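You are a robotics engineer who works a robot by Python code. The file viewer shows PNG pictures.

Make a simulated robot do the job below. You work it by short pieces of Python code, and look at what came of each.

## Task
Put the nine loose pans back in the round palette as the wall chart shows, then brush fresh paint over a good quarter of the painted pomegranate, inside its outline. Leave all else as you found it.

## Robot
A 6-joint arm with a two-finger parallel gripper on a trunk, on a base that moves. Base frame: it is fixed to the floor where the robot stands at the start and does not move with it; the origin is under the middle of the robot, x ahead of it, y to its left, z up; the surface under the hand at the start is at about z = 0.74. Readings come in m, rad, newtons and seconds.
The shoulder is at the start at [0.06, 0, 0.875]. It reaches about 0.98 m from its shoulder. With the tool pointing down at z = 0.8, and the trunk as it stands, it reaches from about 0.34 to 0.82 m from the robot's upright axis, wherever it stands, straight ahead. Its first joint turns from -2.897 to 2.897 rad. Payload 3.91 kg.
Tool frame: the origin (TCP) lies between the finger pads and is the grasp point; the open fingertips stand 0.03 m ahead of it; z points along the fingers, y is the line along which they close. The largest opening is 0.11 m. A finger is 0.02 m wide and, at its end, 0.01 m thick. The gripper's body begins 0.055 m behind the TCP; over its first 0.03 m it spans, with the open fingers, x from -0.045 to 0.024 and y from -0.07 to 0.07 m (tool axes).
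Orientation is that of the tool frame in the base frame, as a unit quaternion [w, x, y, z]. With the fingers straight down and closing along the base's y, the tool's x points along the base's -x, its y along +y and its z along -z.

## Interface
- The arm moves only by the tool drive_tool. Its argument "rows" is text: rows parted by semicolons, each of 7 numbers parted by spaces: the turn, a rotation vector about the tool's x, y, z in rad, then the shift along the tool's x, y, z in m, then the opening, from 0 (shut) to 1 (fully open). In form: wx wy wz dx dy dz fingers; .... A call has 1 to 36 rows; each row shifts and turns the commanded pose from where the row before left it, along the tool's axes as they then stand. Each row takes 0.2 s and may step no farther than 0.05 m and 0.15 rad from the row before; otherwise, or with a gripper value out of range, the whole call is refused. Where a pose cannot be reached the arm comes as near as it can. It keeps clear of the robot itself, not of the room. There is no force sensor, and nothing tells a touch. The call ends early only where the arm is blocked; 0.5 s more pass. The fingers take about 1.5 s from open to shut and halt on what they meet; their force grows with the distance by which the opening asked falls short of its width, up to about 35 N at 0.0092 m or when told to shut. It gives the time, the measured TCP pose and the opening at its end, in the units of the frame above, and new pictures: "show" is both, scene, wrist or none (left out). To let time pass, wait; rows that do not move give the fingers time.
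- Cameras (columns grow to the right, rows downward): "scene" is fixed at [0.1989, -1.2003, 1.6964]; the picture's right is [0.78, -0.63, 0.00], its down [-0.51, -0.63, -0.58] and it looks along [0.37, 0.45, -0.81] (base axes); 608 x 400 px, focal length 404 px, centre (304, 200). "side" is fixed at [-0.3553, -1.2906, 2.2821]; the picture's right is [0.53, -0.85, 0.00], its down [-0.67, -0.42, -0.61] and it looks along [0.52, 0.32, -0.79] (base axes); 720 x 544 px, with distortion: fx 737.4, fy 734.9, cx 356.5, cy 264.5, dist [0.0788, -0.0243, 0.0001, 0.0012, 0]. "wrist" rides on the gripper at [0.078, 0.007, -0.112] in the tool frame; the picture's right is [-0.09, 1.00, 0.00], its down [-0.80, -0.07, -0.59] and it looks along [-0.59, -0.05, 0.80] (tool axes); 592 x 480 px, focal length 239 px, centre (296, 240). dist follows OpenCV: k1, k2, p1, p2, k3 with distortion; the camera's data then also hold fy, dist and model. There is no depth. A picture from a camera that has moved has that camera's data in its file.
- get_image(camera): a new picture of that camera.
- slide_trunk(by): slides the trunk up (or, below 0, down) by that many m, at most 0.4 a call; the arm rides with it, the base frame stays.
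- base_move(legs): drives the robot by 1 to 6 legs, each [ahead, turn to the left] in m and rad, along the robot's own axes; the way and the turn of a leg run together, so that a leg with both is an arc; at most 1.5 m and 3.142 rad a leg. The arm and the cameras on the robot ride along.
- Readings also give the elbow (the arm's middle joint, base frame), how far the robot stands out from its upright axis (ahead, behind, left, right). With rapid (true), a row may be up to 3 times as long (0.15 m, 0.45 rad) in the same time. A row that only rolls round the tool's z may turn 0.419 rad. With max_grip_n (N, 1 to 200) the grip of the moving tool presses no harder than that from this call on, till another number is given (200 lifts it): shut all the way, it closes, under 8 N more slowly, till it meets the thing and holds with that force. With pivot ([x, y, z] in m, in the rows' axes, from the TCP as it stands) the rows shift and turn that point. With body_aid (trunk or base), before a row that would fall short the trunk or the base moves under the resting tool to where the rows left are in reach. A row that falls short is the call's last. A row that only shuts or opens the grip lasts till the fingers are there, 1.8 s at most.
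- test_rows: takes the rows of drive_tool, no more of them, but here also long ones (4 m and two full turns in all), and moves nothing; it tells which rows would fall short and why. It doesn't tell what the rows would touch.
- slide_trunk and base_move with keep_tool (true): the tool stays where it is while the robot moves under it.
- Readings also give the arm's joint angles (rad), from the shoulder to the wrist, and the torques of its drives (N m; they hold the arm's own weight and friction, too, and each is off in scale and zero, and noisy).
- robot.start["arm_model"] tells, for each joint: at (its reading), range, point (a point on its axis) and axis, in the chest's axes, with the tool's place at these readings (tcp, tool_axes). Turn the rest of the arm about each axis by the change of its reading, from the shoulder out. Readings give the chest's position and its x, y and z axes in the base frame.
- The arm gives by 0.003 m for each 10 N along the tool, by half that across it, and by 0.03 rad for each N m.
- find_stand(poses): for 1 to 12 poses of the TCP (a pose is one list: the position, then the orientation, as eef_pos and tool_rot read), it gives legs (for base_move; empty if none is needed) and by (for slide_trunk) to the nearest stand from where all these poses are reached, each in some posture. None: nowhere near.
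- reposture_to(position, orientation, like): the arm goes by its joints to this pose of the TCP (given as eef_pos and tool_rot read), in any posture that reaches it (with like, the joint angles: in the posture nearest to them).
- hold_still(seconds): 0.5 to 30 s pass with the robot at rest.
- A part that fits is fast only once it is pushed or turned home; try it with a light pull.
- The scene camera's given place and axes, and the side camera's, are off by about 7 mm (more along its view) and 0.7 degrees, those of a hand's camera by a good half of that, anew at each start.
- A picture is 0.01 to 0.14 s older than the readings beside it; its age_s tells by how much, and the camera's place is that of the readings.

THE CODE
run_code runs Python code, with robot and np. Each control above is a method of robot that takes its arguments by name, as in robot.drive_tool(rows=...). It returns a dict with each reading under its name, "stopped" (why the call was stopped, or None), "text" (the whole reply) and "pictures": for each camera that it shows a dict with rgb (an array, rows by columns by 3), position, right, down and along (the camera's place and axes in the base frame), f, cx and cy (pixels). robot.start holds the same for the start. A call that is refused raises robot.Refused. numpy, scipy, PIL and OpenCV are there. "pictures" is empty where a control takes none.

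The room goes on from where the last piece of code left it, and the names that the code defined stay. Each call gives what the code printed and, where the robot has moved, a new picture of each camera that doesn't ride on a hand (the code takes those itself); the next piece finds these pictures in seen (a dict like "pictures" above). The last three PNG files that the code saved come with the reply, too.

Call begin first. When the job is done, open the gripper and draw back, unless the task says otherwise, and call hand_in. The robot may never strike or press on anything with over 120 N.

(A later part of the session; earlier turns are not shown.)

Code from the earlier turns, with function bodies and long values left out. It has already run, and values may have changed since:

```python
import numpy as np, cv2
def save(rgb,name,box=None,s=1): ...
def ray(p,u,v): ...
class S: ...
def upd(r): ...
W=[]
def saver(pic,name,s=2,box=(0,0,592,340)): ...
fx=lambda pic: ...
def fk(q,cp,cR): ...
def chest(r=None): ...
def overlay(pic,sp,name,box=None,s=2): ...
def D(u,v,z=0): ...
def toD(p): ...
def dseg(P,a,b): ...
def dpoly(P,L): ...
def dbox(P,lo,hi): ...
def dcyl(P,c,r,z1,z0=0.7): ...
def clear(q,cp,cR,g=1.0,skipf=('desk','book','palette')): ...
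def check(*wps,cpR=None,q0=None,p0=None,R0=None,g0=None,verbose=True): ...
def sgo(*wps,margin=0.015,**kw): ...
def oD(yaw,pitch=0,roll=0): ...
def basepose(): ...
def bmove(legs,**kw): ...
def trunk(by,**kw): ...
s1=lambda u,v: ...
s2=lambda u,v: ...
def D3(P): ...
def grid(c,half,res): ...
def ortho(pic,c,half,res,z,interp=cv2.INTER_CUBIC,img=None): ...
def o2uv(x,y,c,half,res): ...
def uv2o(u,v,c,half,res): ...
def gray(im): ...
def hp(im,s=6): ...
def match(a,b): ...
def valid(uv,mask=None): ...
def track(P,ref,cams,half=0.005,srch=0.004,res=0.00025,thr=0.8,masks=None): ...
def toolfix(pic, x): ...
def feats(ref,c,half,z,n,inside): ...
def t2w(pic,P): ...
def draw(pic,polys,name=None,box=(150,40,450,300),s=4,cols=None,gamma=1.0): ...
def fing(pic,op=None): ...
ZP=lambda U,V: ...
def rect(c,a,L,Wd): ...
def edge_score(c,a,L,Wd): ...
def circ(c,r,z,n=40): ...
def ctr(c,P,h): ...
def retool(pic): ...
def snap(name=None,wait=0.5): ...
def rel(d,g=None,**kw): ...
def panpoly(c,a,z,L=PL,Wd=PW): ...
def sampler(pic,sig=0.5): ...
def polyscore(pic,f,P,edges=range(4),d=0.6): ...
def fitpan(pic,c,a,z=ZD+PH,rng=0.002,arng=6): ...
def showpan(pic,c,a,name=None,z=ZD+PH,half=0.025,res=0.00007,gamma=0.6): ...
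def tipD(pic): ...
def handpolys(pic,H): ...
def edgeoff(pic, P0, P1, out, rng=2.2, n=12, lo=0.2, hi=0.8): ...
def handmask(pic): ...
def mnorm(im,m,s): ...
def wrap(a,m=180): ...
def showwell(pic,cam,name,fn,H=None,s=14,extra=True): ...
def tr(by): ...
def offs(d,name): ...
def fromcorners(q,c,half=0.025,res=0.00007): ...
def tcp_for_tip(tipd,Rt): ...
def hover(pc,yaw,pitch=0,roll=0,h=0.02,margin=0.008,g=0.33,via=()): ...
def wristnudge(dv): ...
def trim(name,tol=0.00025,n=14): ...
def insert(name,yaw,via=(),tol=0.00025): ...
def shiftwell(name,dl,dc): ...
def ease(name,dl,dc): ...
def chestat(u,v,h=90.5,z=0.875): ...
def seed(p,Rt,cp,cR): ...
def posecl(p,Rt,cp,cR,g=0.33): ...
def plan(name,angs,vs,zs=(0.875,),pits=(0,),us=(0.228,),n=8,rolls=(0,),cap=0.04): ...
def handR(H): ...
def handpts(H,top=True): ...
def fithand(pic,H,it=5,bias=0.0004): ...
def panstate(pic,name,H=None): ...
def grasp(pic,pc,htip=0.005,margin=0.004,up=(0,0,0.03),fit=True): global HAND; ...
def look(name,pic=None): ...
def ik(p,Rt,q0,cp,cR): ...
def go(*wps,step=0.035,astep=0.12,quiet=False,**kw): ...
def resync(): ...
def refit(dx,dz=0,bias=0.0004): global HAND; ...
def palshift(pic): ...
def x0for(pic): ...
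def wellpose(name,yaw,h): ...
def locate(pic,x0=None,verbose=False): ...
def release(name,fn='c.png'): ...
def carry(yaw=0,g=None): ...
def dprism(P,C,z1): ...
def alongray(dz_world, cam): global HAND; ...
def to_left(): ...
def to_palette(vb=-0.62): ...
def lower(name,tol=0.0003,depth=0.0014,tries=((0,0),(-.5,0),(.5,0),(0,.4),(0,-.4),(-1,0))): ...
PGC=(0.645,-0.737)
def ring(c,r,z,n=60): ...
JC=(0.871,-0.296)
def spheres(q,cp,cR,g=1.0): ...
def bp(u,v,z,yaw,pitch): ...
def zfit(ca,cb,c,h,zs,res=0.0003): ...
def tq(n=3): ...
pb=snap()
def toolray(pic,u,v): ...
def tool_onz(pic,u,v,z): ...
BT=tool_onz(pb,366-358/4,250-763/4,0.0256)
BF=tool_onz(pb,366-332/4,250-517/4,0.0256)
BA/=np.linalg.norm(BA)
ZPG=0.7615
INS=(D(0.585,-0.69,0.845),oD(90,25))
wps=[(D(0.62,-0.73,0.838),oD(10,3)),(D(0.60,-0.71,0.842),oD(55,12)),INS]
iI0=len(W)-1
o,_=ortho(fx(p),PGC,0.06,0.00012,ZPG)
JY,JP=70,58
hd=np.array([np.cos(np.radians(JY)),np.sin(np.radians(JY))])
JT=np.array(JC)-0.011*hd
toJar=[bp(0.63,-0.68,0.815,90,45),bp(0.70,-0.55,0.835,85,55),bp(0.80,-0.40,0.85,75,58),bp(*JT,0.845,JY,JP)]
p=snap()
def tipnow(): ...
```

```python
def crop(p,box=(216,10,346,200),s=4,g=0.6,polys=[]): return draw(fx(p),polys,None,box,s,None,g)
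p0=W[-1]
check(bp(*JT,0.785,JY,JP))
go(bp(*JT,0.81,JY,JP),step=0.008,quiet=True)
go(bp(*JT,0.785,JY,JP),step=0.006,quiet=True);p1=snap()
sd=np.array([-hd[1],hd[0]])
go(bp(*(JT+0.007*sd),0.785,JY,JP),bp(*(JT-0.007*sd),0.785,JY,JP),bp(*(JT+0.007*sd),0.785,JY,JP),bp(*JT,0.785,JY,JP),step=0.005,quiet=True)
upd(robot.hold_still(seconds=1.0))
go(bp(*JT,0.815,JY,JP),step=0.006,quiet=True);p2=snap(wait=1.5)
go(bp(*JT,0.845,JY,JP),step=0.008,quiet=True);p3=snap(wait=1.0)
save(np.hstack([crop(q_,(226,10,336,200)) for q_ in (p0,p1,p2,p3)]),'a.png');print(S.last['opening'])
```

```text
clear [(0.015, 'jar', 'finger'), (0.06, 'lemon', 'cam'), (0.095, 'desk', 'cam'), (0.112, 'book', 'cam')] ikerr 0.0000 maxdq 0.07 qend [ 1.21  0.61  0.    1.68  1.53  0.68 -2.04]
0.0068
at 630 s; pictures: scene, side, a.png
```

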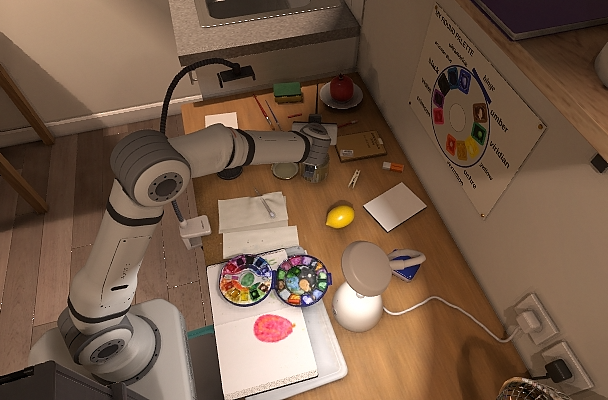

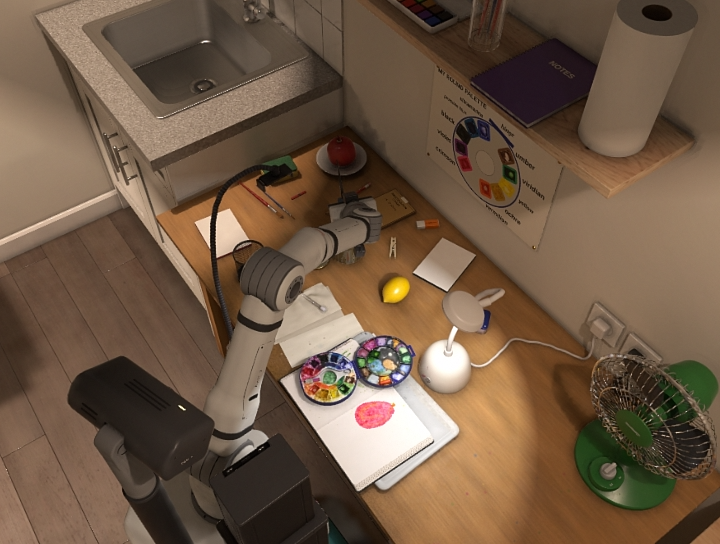

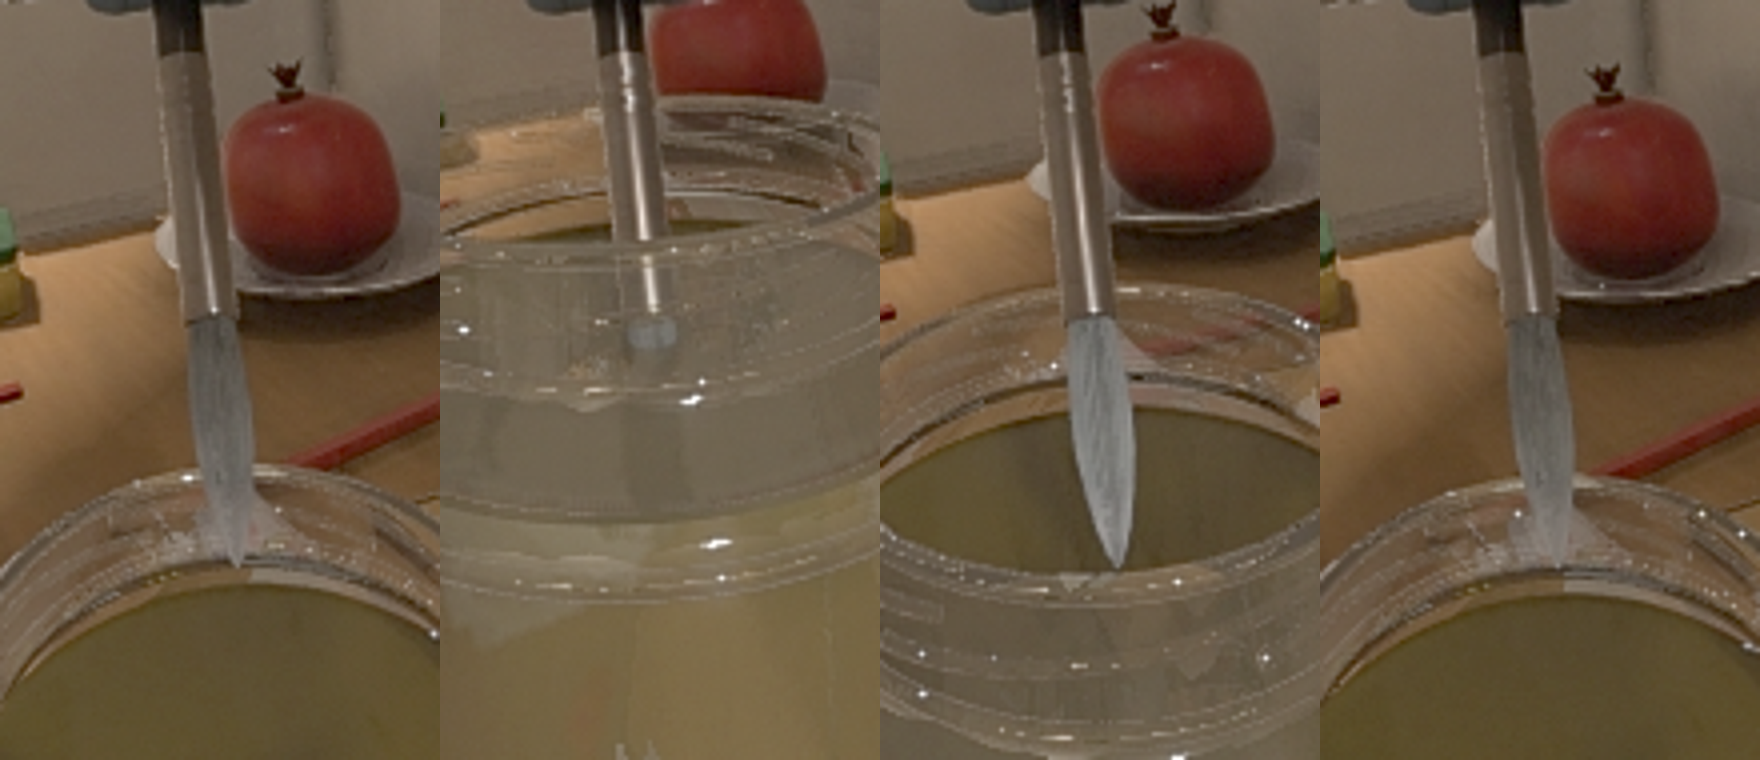

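```python
CR=np.array([0.576,-0.5566]);PY,PP=108,56
toPan=[bp(0.80,-0.40,0.85,78,58),bp(0.68,-0.51,0.825,95,56),bp(*CR,0.80,PY,PP),bp(*CR,0.787,PY,PP)]
sgo(*toPan,margin=0.02)
p=snap();iP=len(W)-1;print(tipnow())
draw(fx(p),[np.array([D(*CR,0.7744)]),t2w(p,BT)],'a.png',(176,0,416,160),6,None,0.7)
o,_=ortho(fx(p),(0.59,-0.565),0.04,0.0001,0.7744);save(o,'b.png')
```

```text
clear [(0.065, 'palette', 'cam'), (0.073, 'lamphead', 'wrist'), (0.076, 'jar', 'finger'), (0.08, 'book', 'cam')] ikerr 0.0000 maxdq 0.05 qend [ 1.69  0.14  0.    2.42  0.92  1.28 -2.59]
t 633.1 pos [ 0.3256 -0.7087  0.8664] err mm [-0.4559  0.8439 -0.7351] rot err [ 0.0023 -0.0028  0.0019] open 0.0068 q [1.686, 0.15, 0.0, 2.424, 0.93, 1.269, -2.597] stop None
[ 0.5755 -0.5559  0.7862]
at 634 s; pictures: scene, side, a.png, b.png
```

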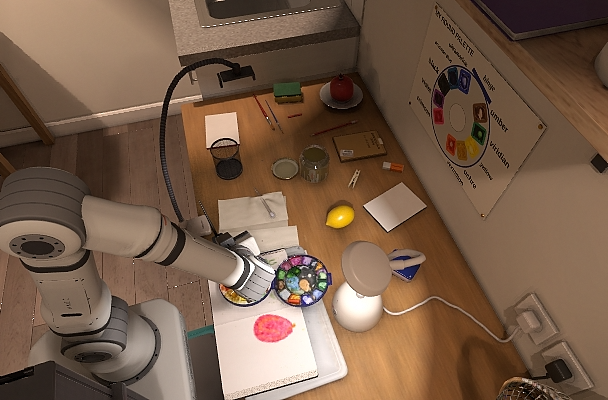

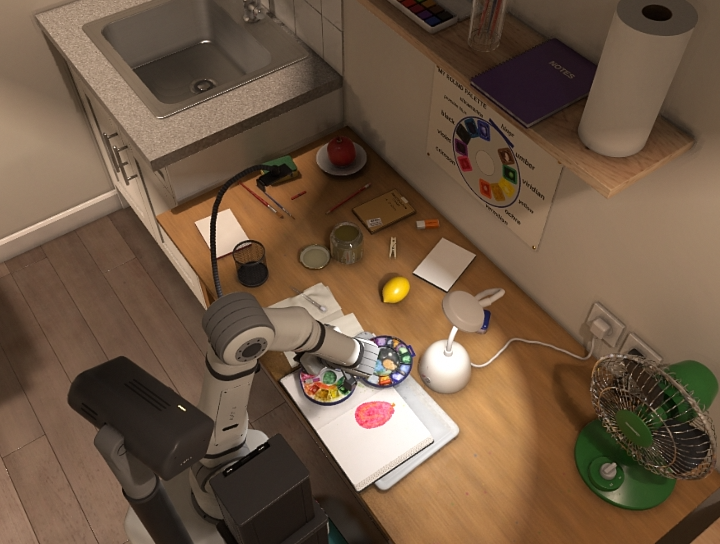

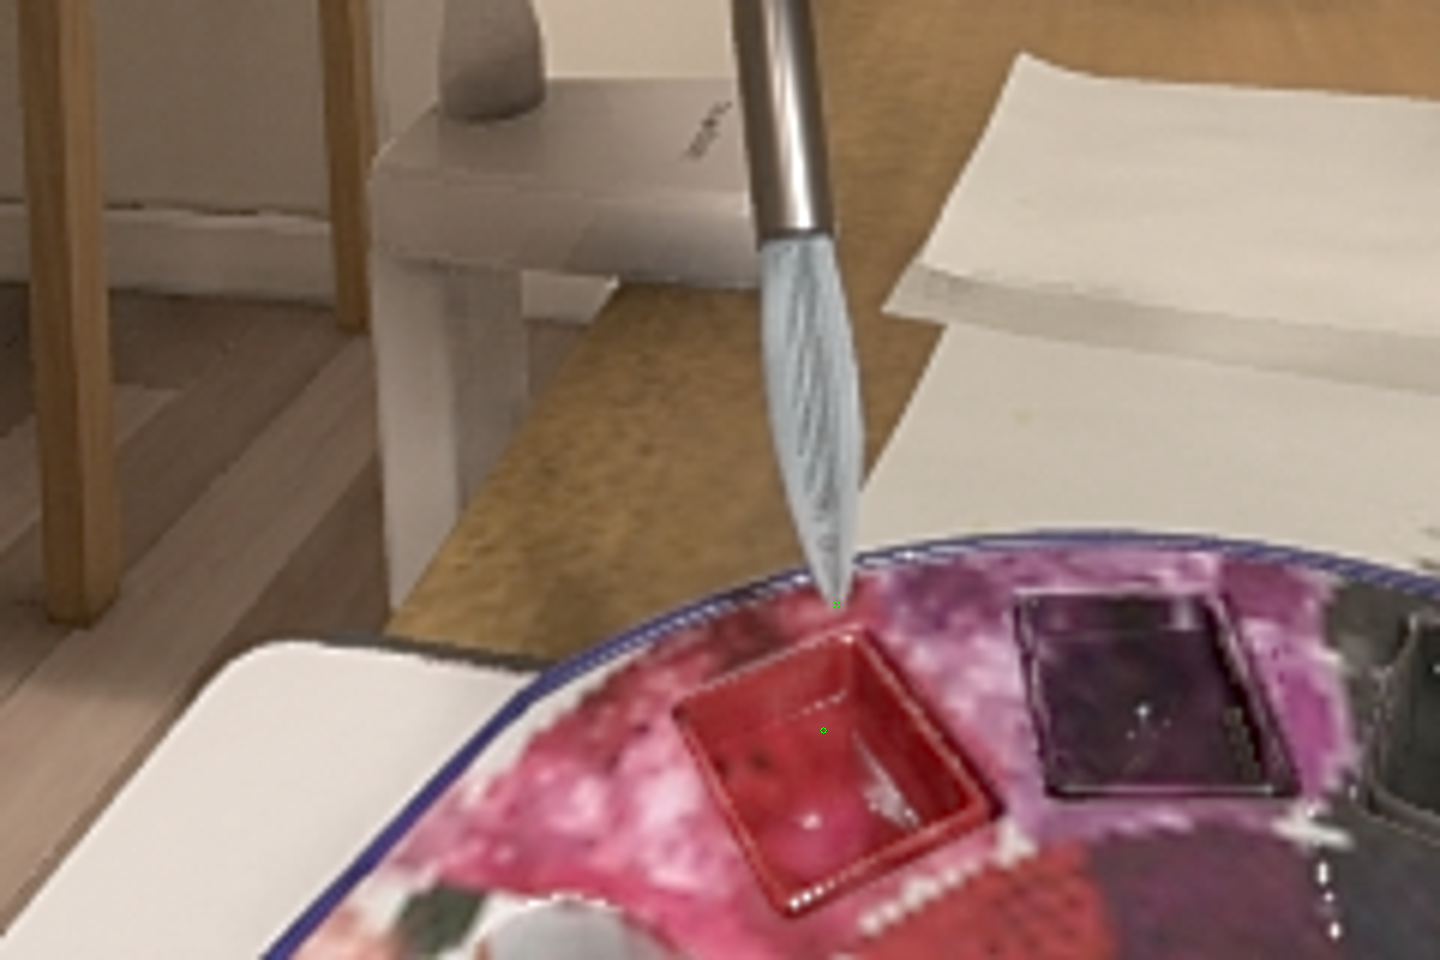

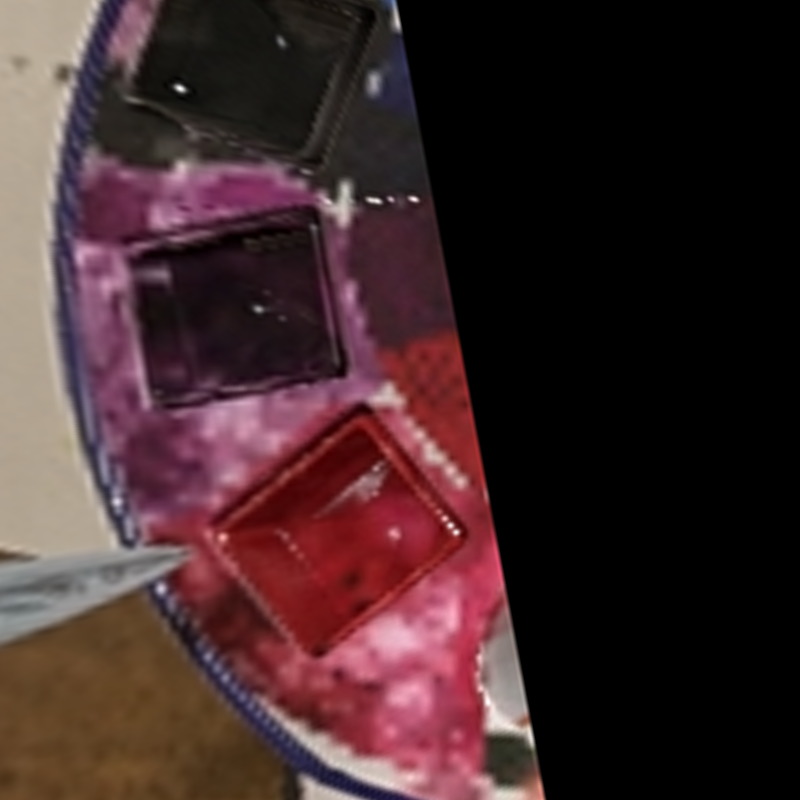

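```python
def tippic(p): return toD(p['tp']+p['tR']@BT)
t=tippic(p);print(t)
h108=np.array([np.cos(np.radians(129.5)),np.sin(np.radians(129.5))])
off=np.array([0.5768,-0.5589])-0.001*h108-t[:2];print(off)
CR2=CR+off
go(bp(*CR2,0.781,PY,PP),quiet=True)
ims=[];T0=tq(2)
for by in (0,-0.005,-0.003,-0.002,-0.001):
    if by: tr(by)
    q_=snap();T=tq(1);print(np.round(toD(S.p+S.R@BT),4),np.round(tippic(q_),4),np.round(T-T0,2))
    ims.append(crop(q_,(246,20,312,140),5.5,0.7))
save(np.hstack(ims),'a.png')
```

```text
[ 0.5775 -0.5558  0.7831]
[-0.0001 -0.0039]
[ 0.5759 -0.5605  0.781 ] [ 0.5761 -0.5587  0.7771] [ 0.43  0.04 -0.08 -0.28  0.    0.    0.02]
[ 0.5759 -0.5605  0.776 ] [ 0.5782 -0.5587  0.7731] [ 0.15  0.09 -0.25  0.42 -0.02 -0.04 -0.02]
[ 0.5759 -0.5605  0.773 ] [ 0.575  -0.558   0.7698] [ 1.12 -0.26 -0.08  0.45 -0.06 -0.05 -0.04]
[ 0.5759 -0.5605  0.771 ] [ 0.5763 -0.5587  0.7691] [ 0.5   1.19 -0.03  0.61 -0.38 -0.83  0.01]
[ 0.5759 -0.5605  0.77  ] [ 0.5763 -0.5575  0.7689] [ 0.96  1.96 -0.15  0.92 -0.46 -0.93 -0.04]
at 642 s; pictures: scene, side, a.png
```

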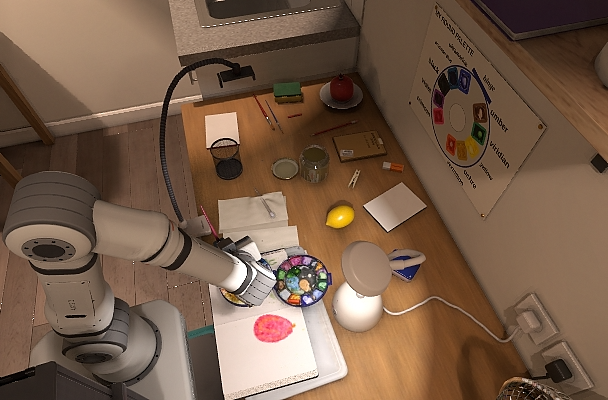

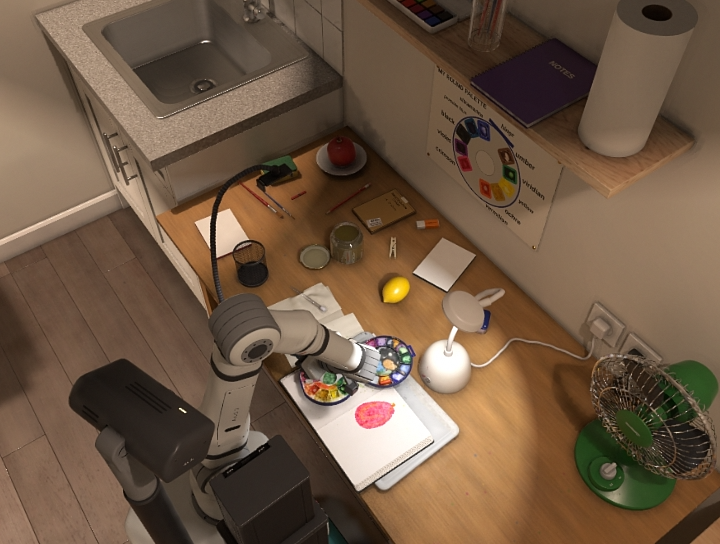

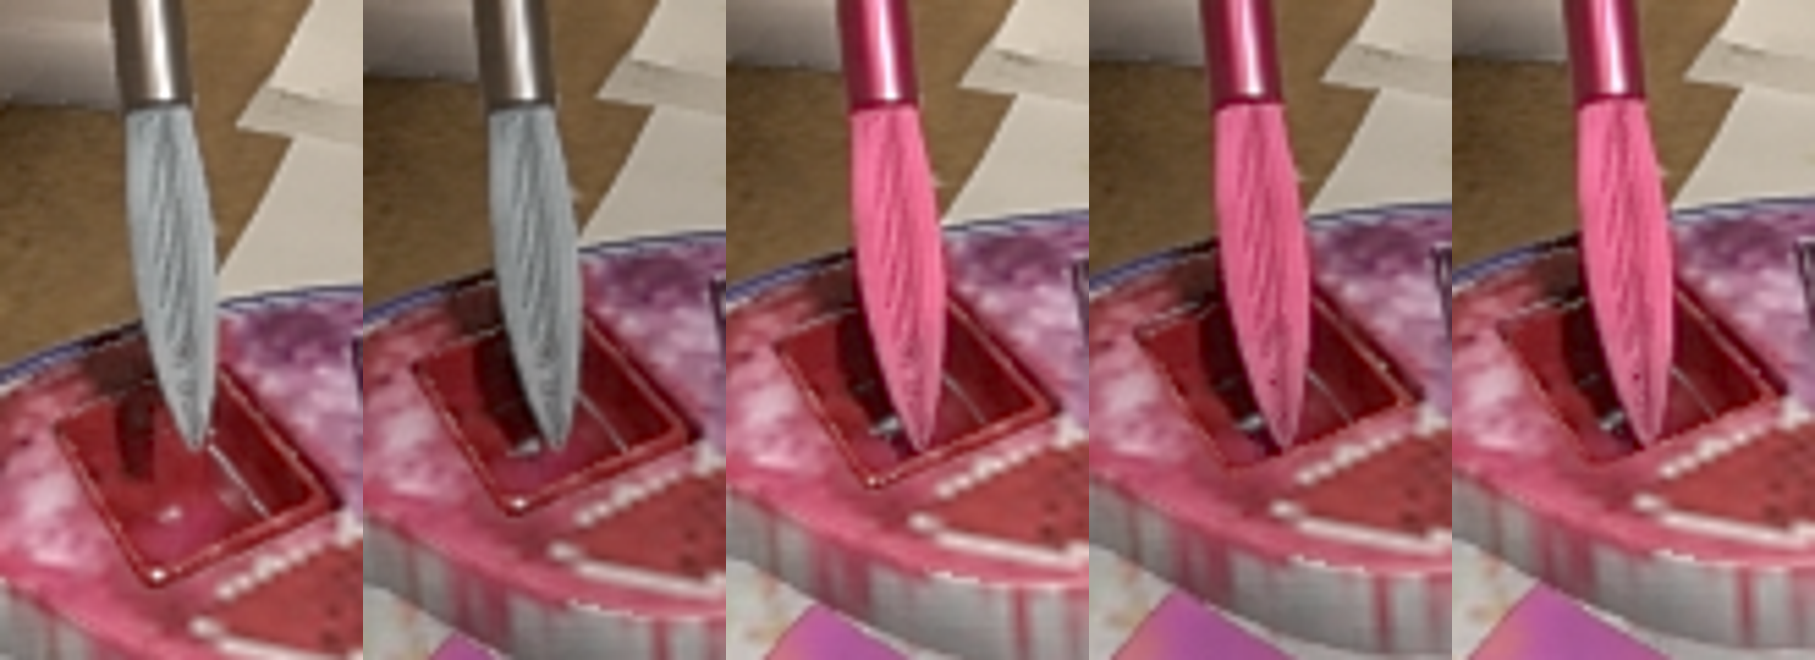

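```python
ims=[]
for by in (0.003,0.005,0.008):
    tr(by);q_=snap();T=tq(1);print(np.round(toD(S.p+S.R@BT),4),np.round(tippic(q_),4),np.round(T-T0,2),S.last['opening'])
    ims.append(crop(q_,(236,0,322,140),6.5,0.7))
save(np.hstack(ims),'a.png')
save(np.hstack([crop(W[iP],(216,0,336,260),3.6,0.7),crop(q_,(216,0,336,260),3.6,0.7)]),'b.png')
```

```text
[ 0.5759 -0.5605  0.773 ] [ 0.5775 -0.5602  0.7705] [ 0.3  -0.2  -0.57  0.41 -0.01 -0.03 -0.04] 0.0068
[ 0.5759 -0.5605  0.778 ] [ 0.577  -0.5594  0.7739] [-0.03  0.3   0.31  0.25  0.08 -0.04 -0.02] 0.0068
[ 0.5759 -0.5605  0.786 ] [ 0.5766 -0.5596  0.7835] [-0.15  0.22 -0.11  0.27  0.08  0.05  0.01] 0.0068
at 647 s; pictures: scene, side, a.png, b.png
```

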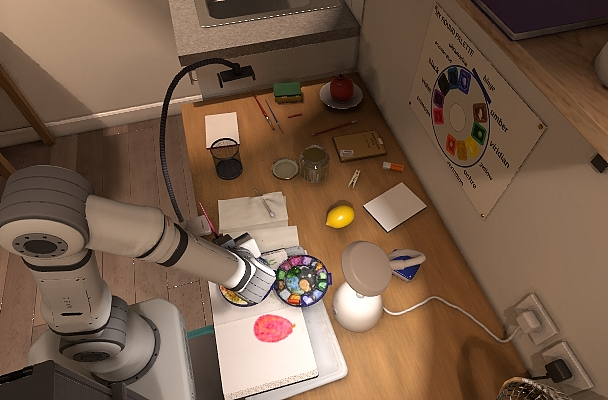

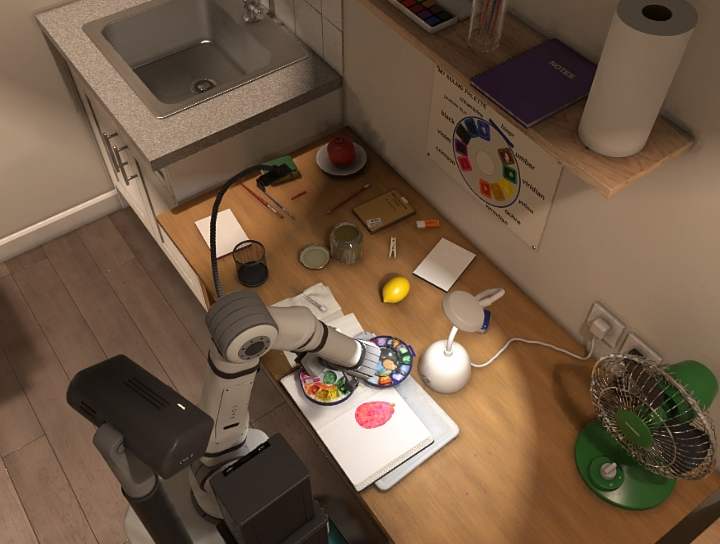

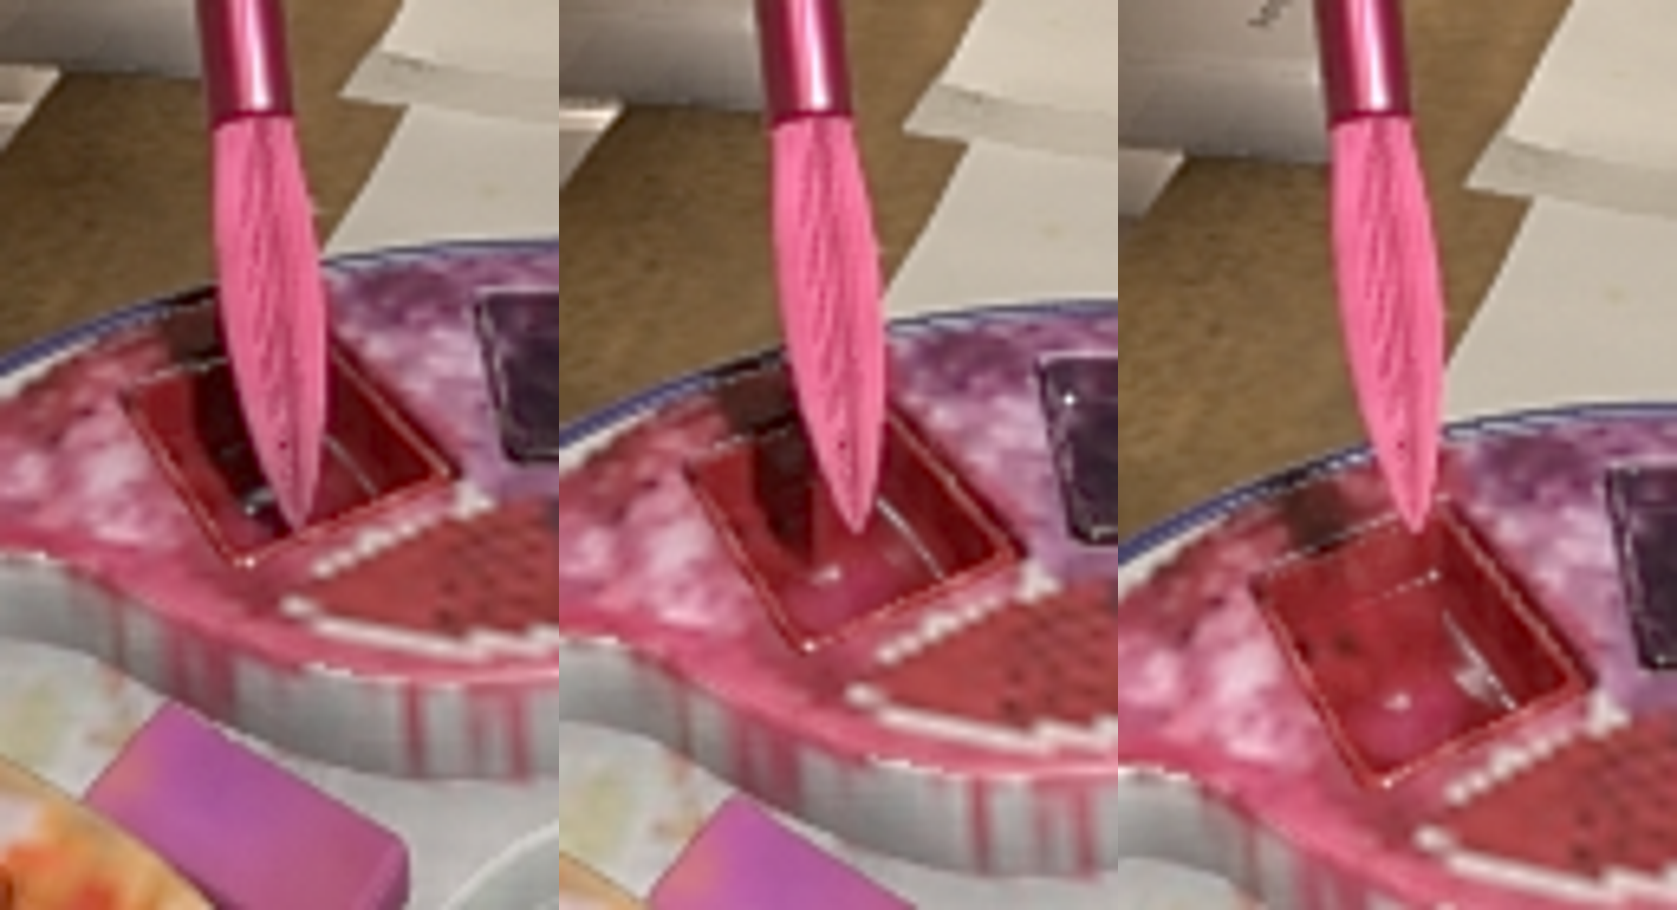

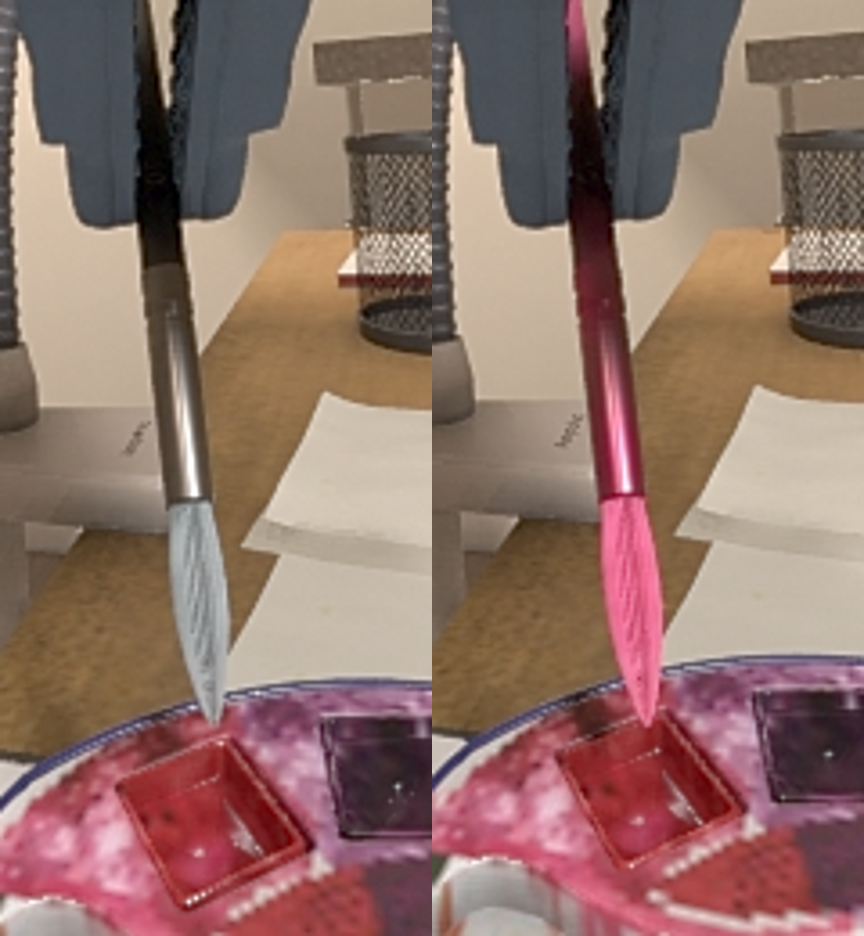

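```python
RES=0.0002;HALF=0.06
OB,_=ortho(fx(W[iI0]),PGC,HALF,RES,ZPG);OB2,_=ortho(fx(W[iI0+1]),PGC,HALF,RES,ZPG)
OBf=(OB.astype(np.float32)+OB2)/2
from scipy import ndimage as ndi
def pmask(o):
    o=o.astype(np.float32);m=((o[...,0]-o[...,1])>45)&(o[...,0]>150)
    l,n=ndi.label(m);k=l[330,260];return ndi.binary_fill_holes(l==k)
PM=pmask(OBf);DT=ndi.distance_transform_edt(PM)*RES
yy,xx=np.nonzero(PM);PC=o2uv(xx.mean()+.5,yy.mean()+.5,PGC,HALF,RES);print('area',PM.sum()*RES**2*1e6,'centre',PC,'max inset',DT.max())
for m in (0.010,0.012,0.014,0.016,0.018): print(m,(DT>m).sum()/PM.sum())
GY,GP=100,56
sgo(bp(*CR2,0.80,PY,PP),bp(0.61,-0.66,0.803,104,56),bp(*PC,0.79,GY,GP),bp(*PC,0.774,GY,GP),margin=0.02)
p=snap();iQ0=len(W)-1;print(tippic(p),S.last['chest position'])
T0=tq(2);ims=[crop(p,(236,0,322,140),4,0.8)]
for by in (-0.004,-0.002,-0.001,-0.001,-0.0007,-0.0007,-0.0007,-0.0007,-0.0007):
    tr(by);q_=snap();T=tq(1);print(np.round(toD(S.p+S.R@BT),4),np.round(tippic(q_),4),np.round(T-T0,2))
    ims.append(crop(q_,(236,0,322,140),4,0.8))
    if abs((T-T0)[5])>0.13: print('touch');break
save(np.hstack(ims[-5:]),'a.png')
```

```text
area 4818.32 centre [ 0.6388 -0.7287] max inset 0.03262207841324645
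0.01 0.5245728801740026
0.012 0.4486875093393548
0.014 0.3780985903800495
0.016 0.3132876189211177
0.018 0.2538312108784805
clear [(0.056, 'lamphead', 'wrist'), (0.067, 'book', 'cam'), (0.072, 'palette', 'btail'), (0.081, 'lampbase', 'body')] ikerr 0.0000 maxdq 0.05 qend [ 2.11  0.36  0.    2.15  0.71  1.43 -2.66]
t 649.5 pos [ 0.3223 -0.8913  0.8517] err mm [-0.2997  1.8529 -2.4351] rot err [ 0.0014 -0.0007  0.0045] open 0.0068 q [2.105, 0.363, 0.0, 2.157, 0.712, 1.421, -2.669] stop None
[ 0.6405 -0.7281  0.7718] [0.0009, -0.7846, 0.8843]
[ 0.6388 -0.7287  0.77  ] [ 0.639  -0.7273  0.7678] [-0.4  -0.36 -0.05 -0.32 -0.04  0.   -0.06]
[ 0.6388 -0.7287  0.768 ] [ 0.6399 -0.7277  0.7665] [-0.2  -0.56 -0.08 -0.09  0.02  0.   -0.06]
[ 0.6388 -0.7287  0.767 ] [ 0.6391 -0.7278  0.7655] [-0.5  -0.35 -0.14 -0.01 -0.04 -0.05 -0.04]
[ 0.6388 -0.7287  0.766 ] [ 0.64   -0.7263  0.7638] [ 0.12 -0.15  0.3  -0.62  0.04 -0.03 -0.04]
[ 0.6388 -0.7287  0.7653] [ 0.64   -0.7263  0.7638] [-0.14 -0.27 -0.1   0.28  0.01  0.06 -0.02]
[ 0.6388 -0.7287  0.7646] [ 0.6402 -0.7267  0.7632] [-0.03 -0.84 -0.01 -0.12  0.07  0.04 -0.  ]
[ 0.6388 -0.7287  0.7639] [ 0.6404 -0.7272  0.7609] [-0.16 -0.5   0.6  -0.57 -0.01  0.01 -0.11]
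[ 0.6388 -0.7287  0.7632] [ 0.6404 -0.7272  0.7609] [ 0.11  0.13 -0.12 -0.34 -0.02  0.04 -0.02]
[ 0.6388 -0.7287  0.7625] [ 0.6384 -0.725   0.7598] [ 0.12 -0.5   0.01  0.1  -0.09  0.05 -0.04]
at 665 s; pictures: scene, side, a.png
```

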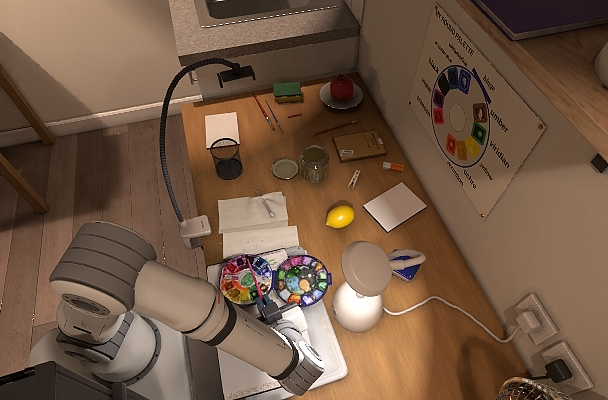

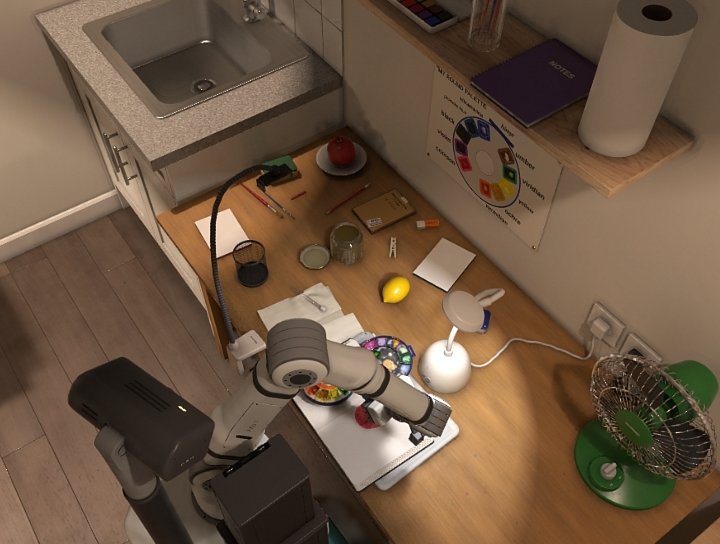

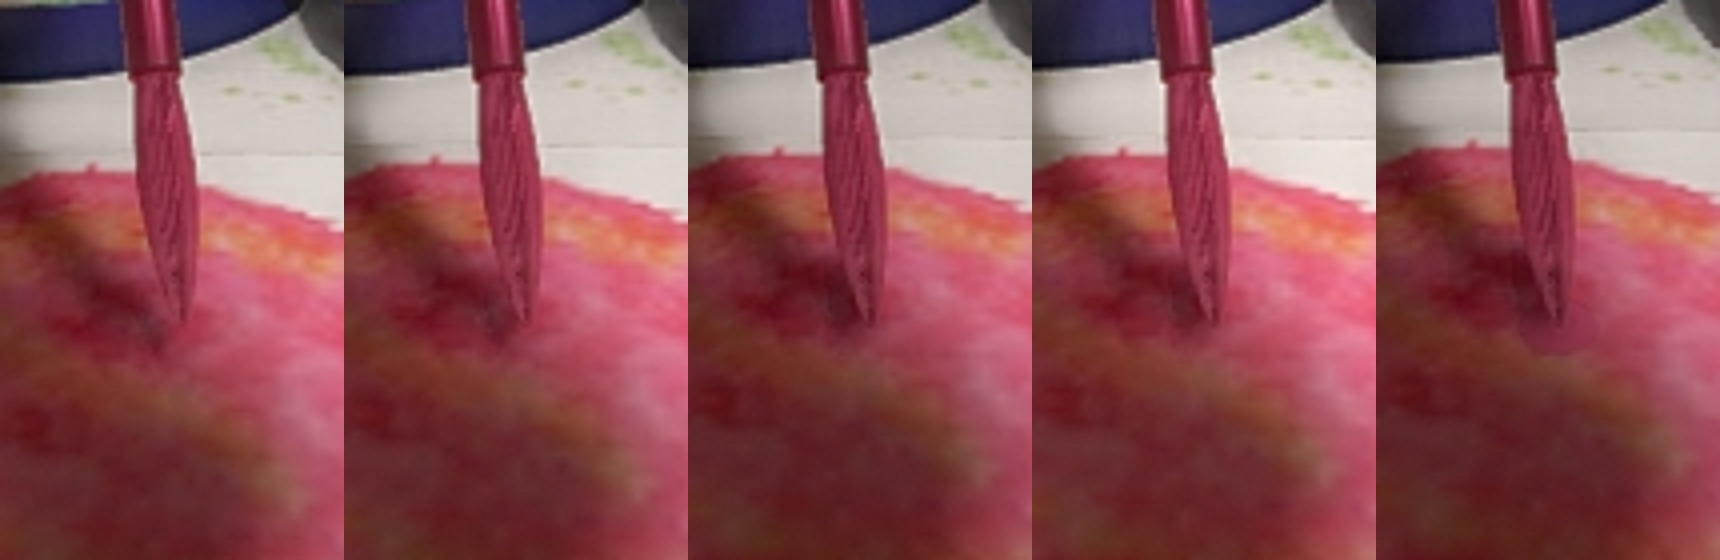

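```python
ZC=0.7620
tr(-0.0005);T=tq(1);print(np.round(T-T0,2))
go(bp(PC[0]+0.016,PC[1],ZC,GY,GP),step=0.002,quiet=True);print(np.round(np.array(S.last['joint torques'])-T0,2))
q1=snap()
go(bp(PC[0]-0.016,PC[1],ZC,GY,GP),step=0.002,quiet=True);print(np.round(np.array(S.last['joint torques'])-T0,2))
q2=snap();print(tippic(q1),tippic(q2))
save(np.vstack([crop(q_,(196,10,356,110),8,0.7) for q_ in (q1,q2)]),'a.png')
```

```text
[ 0.08  0.07  0.1  -0.15 -0.05  0.02  0.02]
[-0.08 -0.65  0.44 -0.66  0.05 -0.24  0.02]
[ 0.36  0.08 -0.14  0.08 -0.14 -0.1   0.  ]
[ 0.6555 -0.7272  0.7596] [ 0.6231 -0.7279  0.7598]
at 673 s; pictures: scene, side, a.png
```

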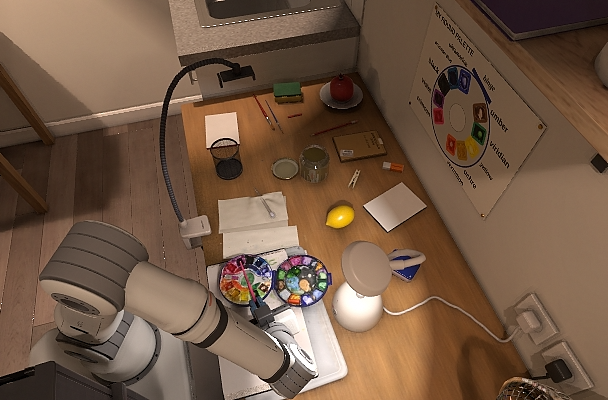

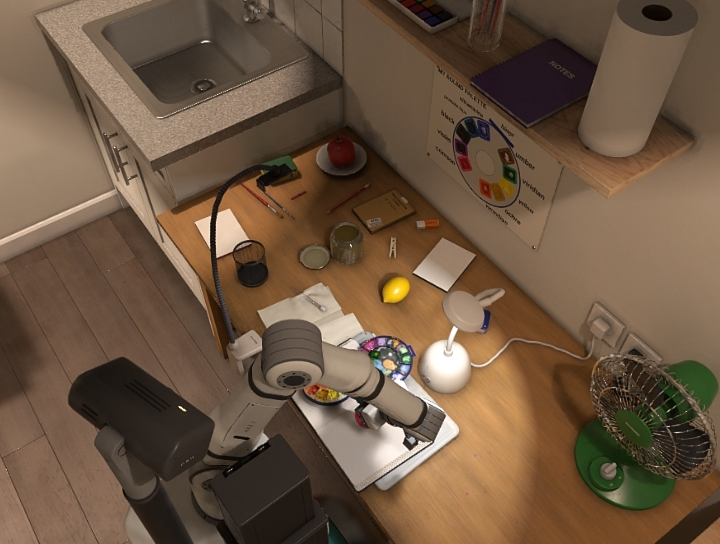

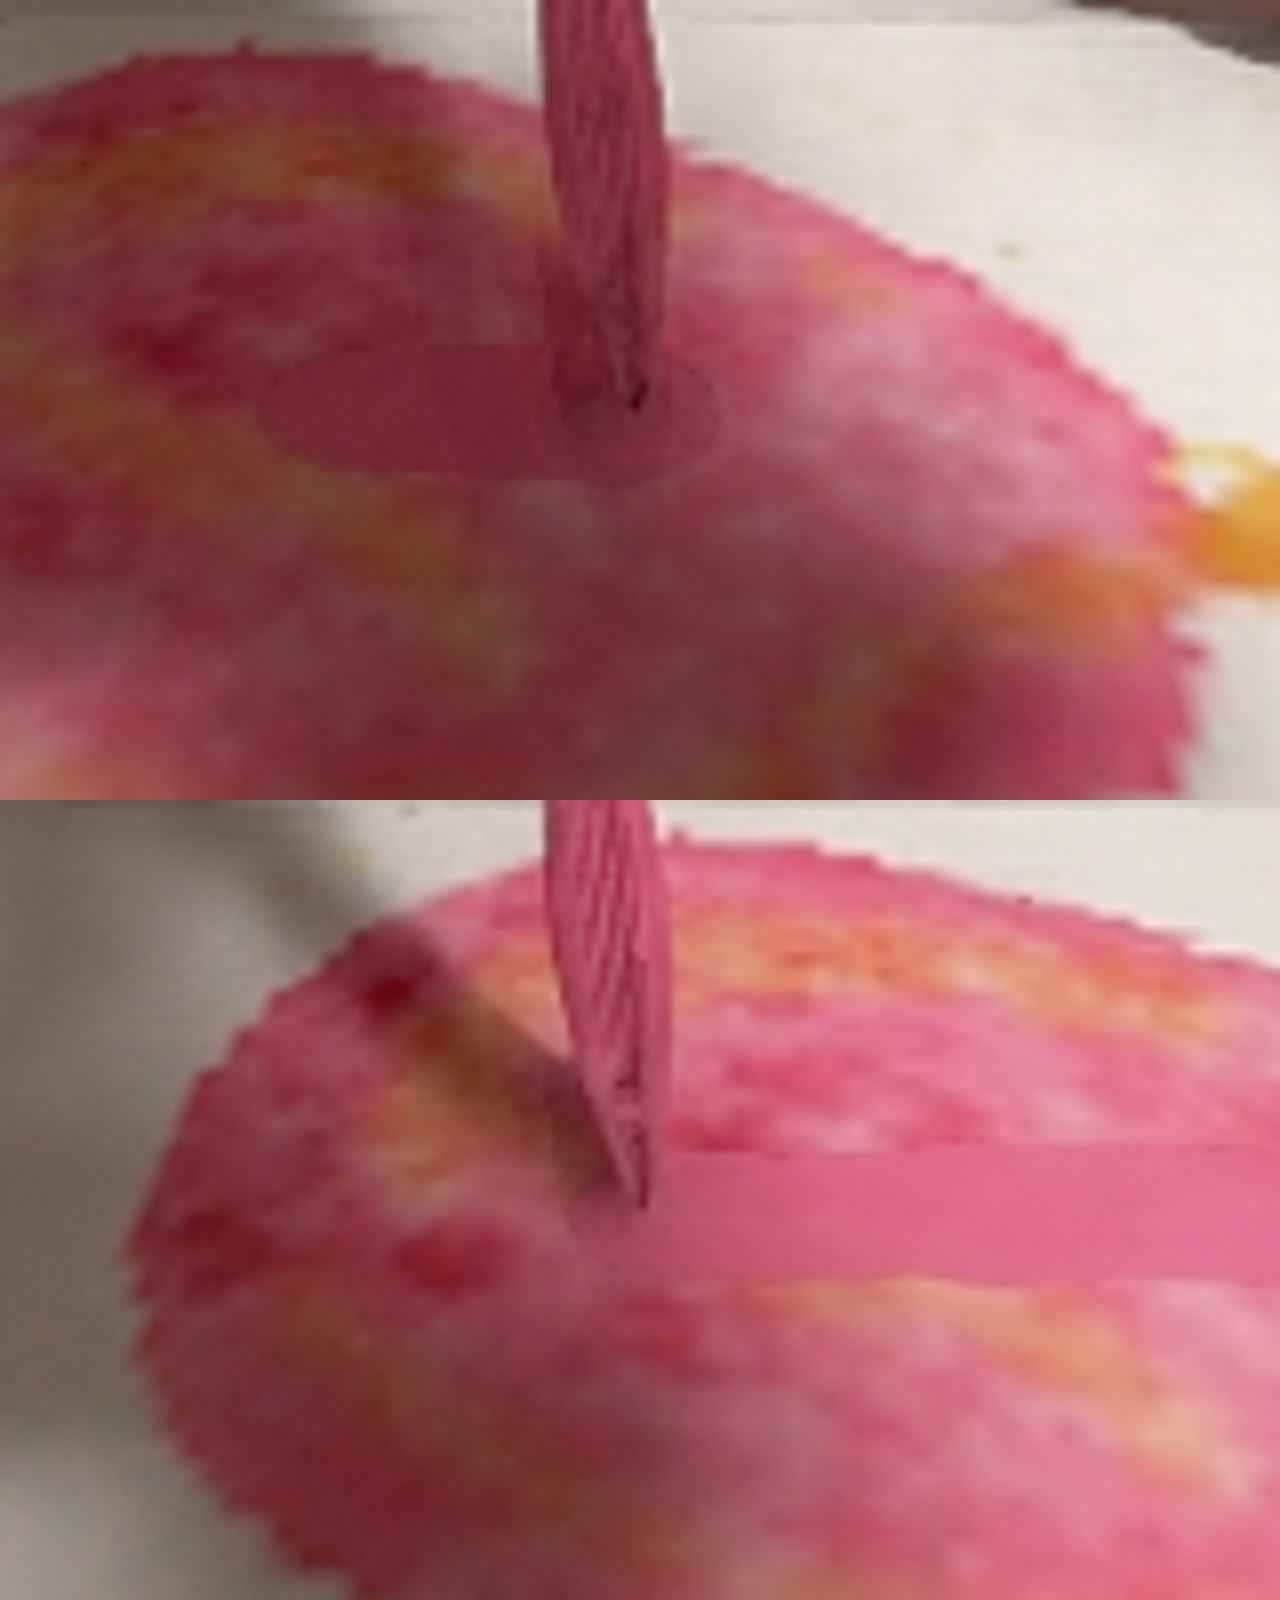

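```python
def redness(o):
    o=o.astype(np.float32);return ((o[...,0]-o[...,1])/(o[...,0]+o[...,1]+10)).astype(np.float32)
def register(p,z=None,mode=cv2.MOTION_AFFINE):
    o,uv=ortho(fx(p),PGC,HALF,RES,z or ZPG)
    ok=(uv[...,0]>3)&(uv[...,0]<589)&(uv[...,1]>3)&(uv[...,1]<300)
    bm=np.zeros((480,592),np.uint8);cv2.line(bm,(277,58),(294,240),1,22);bm[185:,255:330]=1
    ok&=bm[np.clip(uv[...,1],0,479).astype(int),np.clip(uv[...,0],0,591).astype(int)]==0
    m=(ok&ndi.binary_dilation(PM,iterations=14)).astype(np.uint8)
    M=np.eye(2,3,dtype=np.float32) if mode!=cv2.MOTION_HOMOGRAPHY else np.eye(3,dtype=np.float32)
    for s in (6,2):
        a=cv2.GaussianBlur(redness(OBf),(0,0),s);b=cv2.GaussianBlur(redness(o),(0,0),s)
        cc,M=cv2.findTransformECC(a,b,M,mode,(3,100,1e-6),m,1)
    wf=cv2.warpAffine if mode!=cv2.MOTION_HOMOGRAPHY else cv2.warpPerspective
    w=wf(o,M,o.shape[:2],flags=cv2.INTER_CUBIC|cv2.WARP_INVERSE_MAP);k=wf(ok.astype(np.uint8),M,o.shape[:2],flags=cv2.INTER_NEAREST|cv2.WARP_INVERSE_MAP)
    return w,k>0,M,cc
w,k,M,cc=register(q2);print(M,cc)
im=cv2.resize(w,None,fx=1.6,fy=1.6,interpolation=cv2.INTER_CUBIC)
for du in (-0.016,0,0.016):
    x,y=uv2o(PC[0]+du,PC[1],PGC,HALF,RES)*1.6;cv2.circle(im,(int(x),int(y)),int(0.005/RES*1.6),(0,255,0),1,cv2.LINE_AA)
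for lev,col in((0.0001,(0,0,255)),(0.018,(255,255,0))):
    cs,_=cv2.findContours((DT>lev).astype(np.uint8),cv2.RETR_EXTERNAL,cv2.CHAIN_APPROX_NONE);cv2.polylines(im,[(c_*1.6).astype(np.int32) for c_ in cs],True,col,1)
save(im,'a.png')
```

```text
[[ 1.019   0.0016 -1.4193]
 [ 0.0016  1.0031  1.1644]] 0.9517722449477011
at 673 s; pictures: a.png
```

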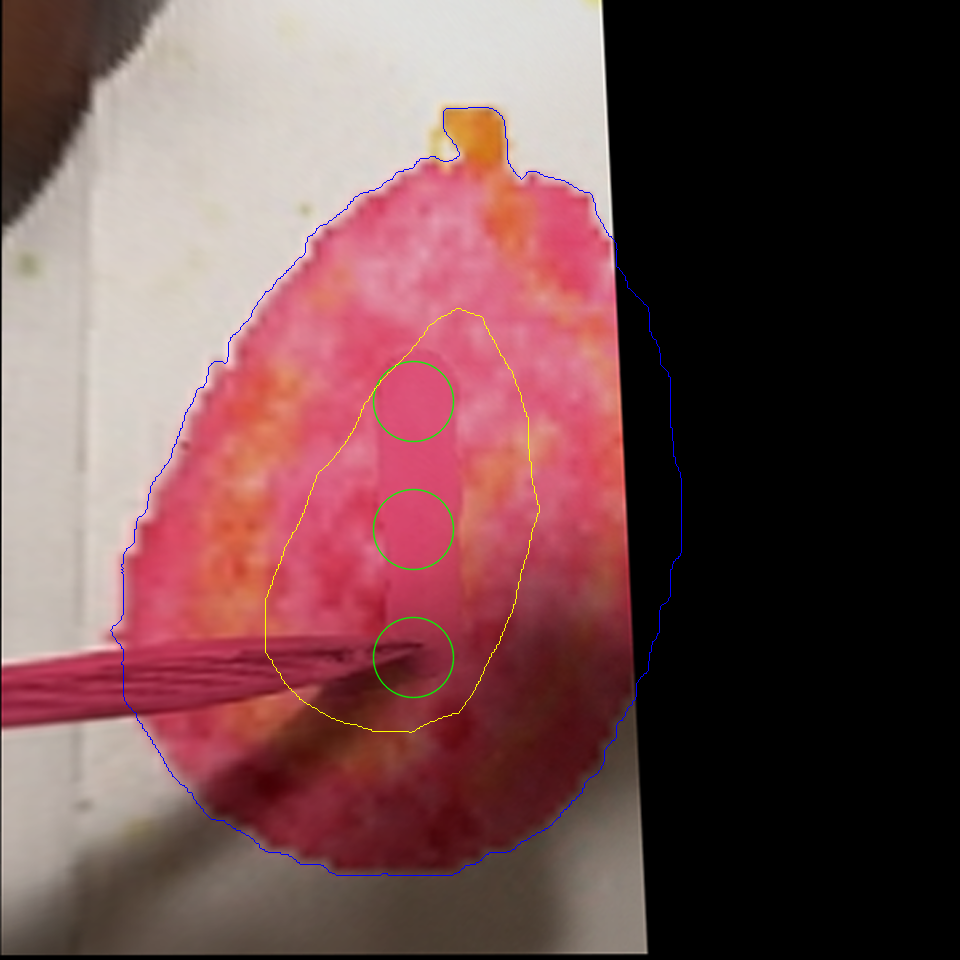

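```python
OFFP=np.array([0.0014,-0.001])
def loop(inset,ds=0.003):
    body=cv2.GaussianBlur(DT.astype(np.float32),(0,0),10)
    cs,_=cv2.findContours((body>inset).astype(np.uint8),cv2.RETR_EXTERNAL,cv2.CHAIN_APPROX_NONE);c=max(cs,key=len)[:,0].astype(float)
    c=ndi.gaussian_filter1d(c,8,axis=0,mode='wrap');P=np.array([o2uv(x+.5,y+.5,PGC,HALF,RES) for x,y in c])
    hdv=np.array([np.cos(np.radians(GY)),np.sin(np.radians(GY))]);s=P@hdv
    P=np.roll(P,-s.argmin(),0);j=(P@hdv).argmax()
    out=[]
    for H in (P[:j+1],np.vstack([P[:1],P[:j-1:-1]])):
        L=np.r_[0,np.cumsum(np.linalg.norm(np.diff(H,axis=0),axis=1))];t=np.linspace(0,L[-1],int(np.ceil(L[-1]/ds))+1)
        out.append(np.stack([np.interp(t,L,H[:,0]),np.interp(t,L,H[:,1])],1))
    return out
def insetof(P): 
    return min(DT[int(y),int(x)] for x,y in [uv2o(u,v,PGC,HALF,RES) for u,v in P])
def stroke(P,z=None):
    z=z or ZC;Q=P-OFFP;t=toD(S.p+S.R@BT)
    go(bp(t[0],t[1],z+0.006,GY,GP),step=0.003,quiet=True)
    go(bp(*Q[0],z+0.006,GY,GP),step=0.008,quiet=True)
    go(bp(*Q[0],z+0.002,GY,GP),step=0.002,quiet=True)
    go(bp(*Q[0],z,GY,GP),step=0.001,quiet=True);a=np.array(S.last['joint torques'])-T0
    n=len(Q)//2
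    go(*[bp(*x,z,GY,GP) for x in Q[1:n+1]],step=0.004,quiet=True);b=np.array(S.last['joint torques'])-T0
    go(*[bp(*x,z,GY,GP) for x in Q[n+1:]],step=0.004,quiet=True);c=np.array(S.last['joint torques'])-T0
    print('tq5',np.round([a[5],b[5],c[5]],2),'open',S.last['opening'])
L1=loop(0.025);L2=loop(0.0183)
print([ (len(P),round(insetof(P),4)) for P in L1+L2])
for P in L1: stroke(P)
t=toD(S.p+S.R@BT);go(bp(t[0],t[1],ZC+0.008,GY,GP),step=0.003,quiet=True)
go(bp(0.605,-0.712,ZC+0.014,GY,GP),step=0.01,quiet=True)
q3=snap();w,k,M,cc=register(q3);print(cc)
save(np.hstack([cv2.resize(x_,None,fx=1.4,fy=1.4,interpolation=cv2.INTER_CUBIC) for x_ in (OB,w)]),'a.png')
```

```text
[(14, np.float64(0.0249)), (16, np.float64(0.0251)), (23, np.float64(0.0182)), (24, np.float64(0.0182))]
tq5 [-0.21  0.08 -0.01] open 0.0068
tq5 [-0.09 -0.06  0.04] open 0.0068
0.9906726395489697
at 690 s; pictures: scene, side, a.png
```

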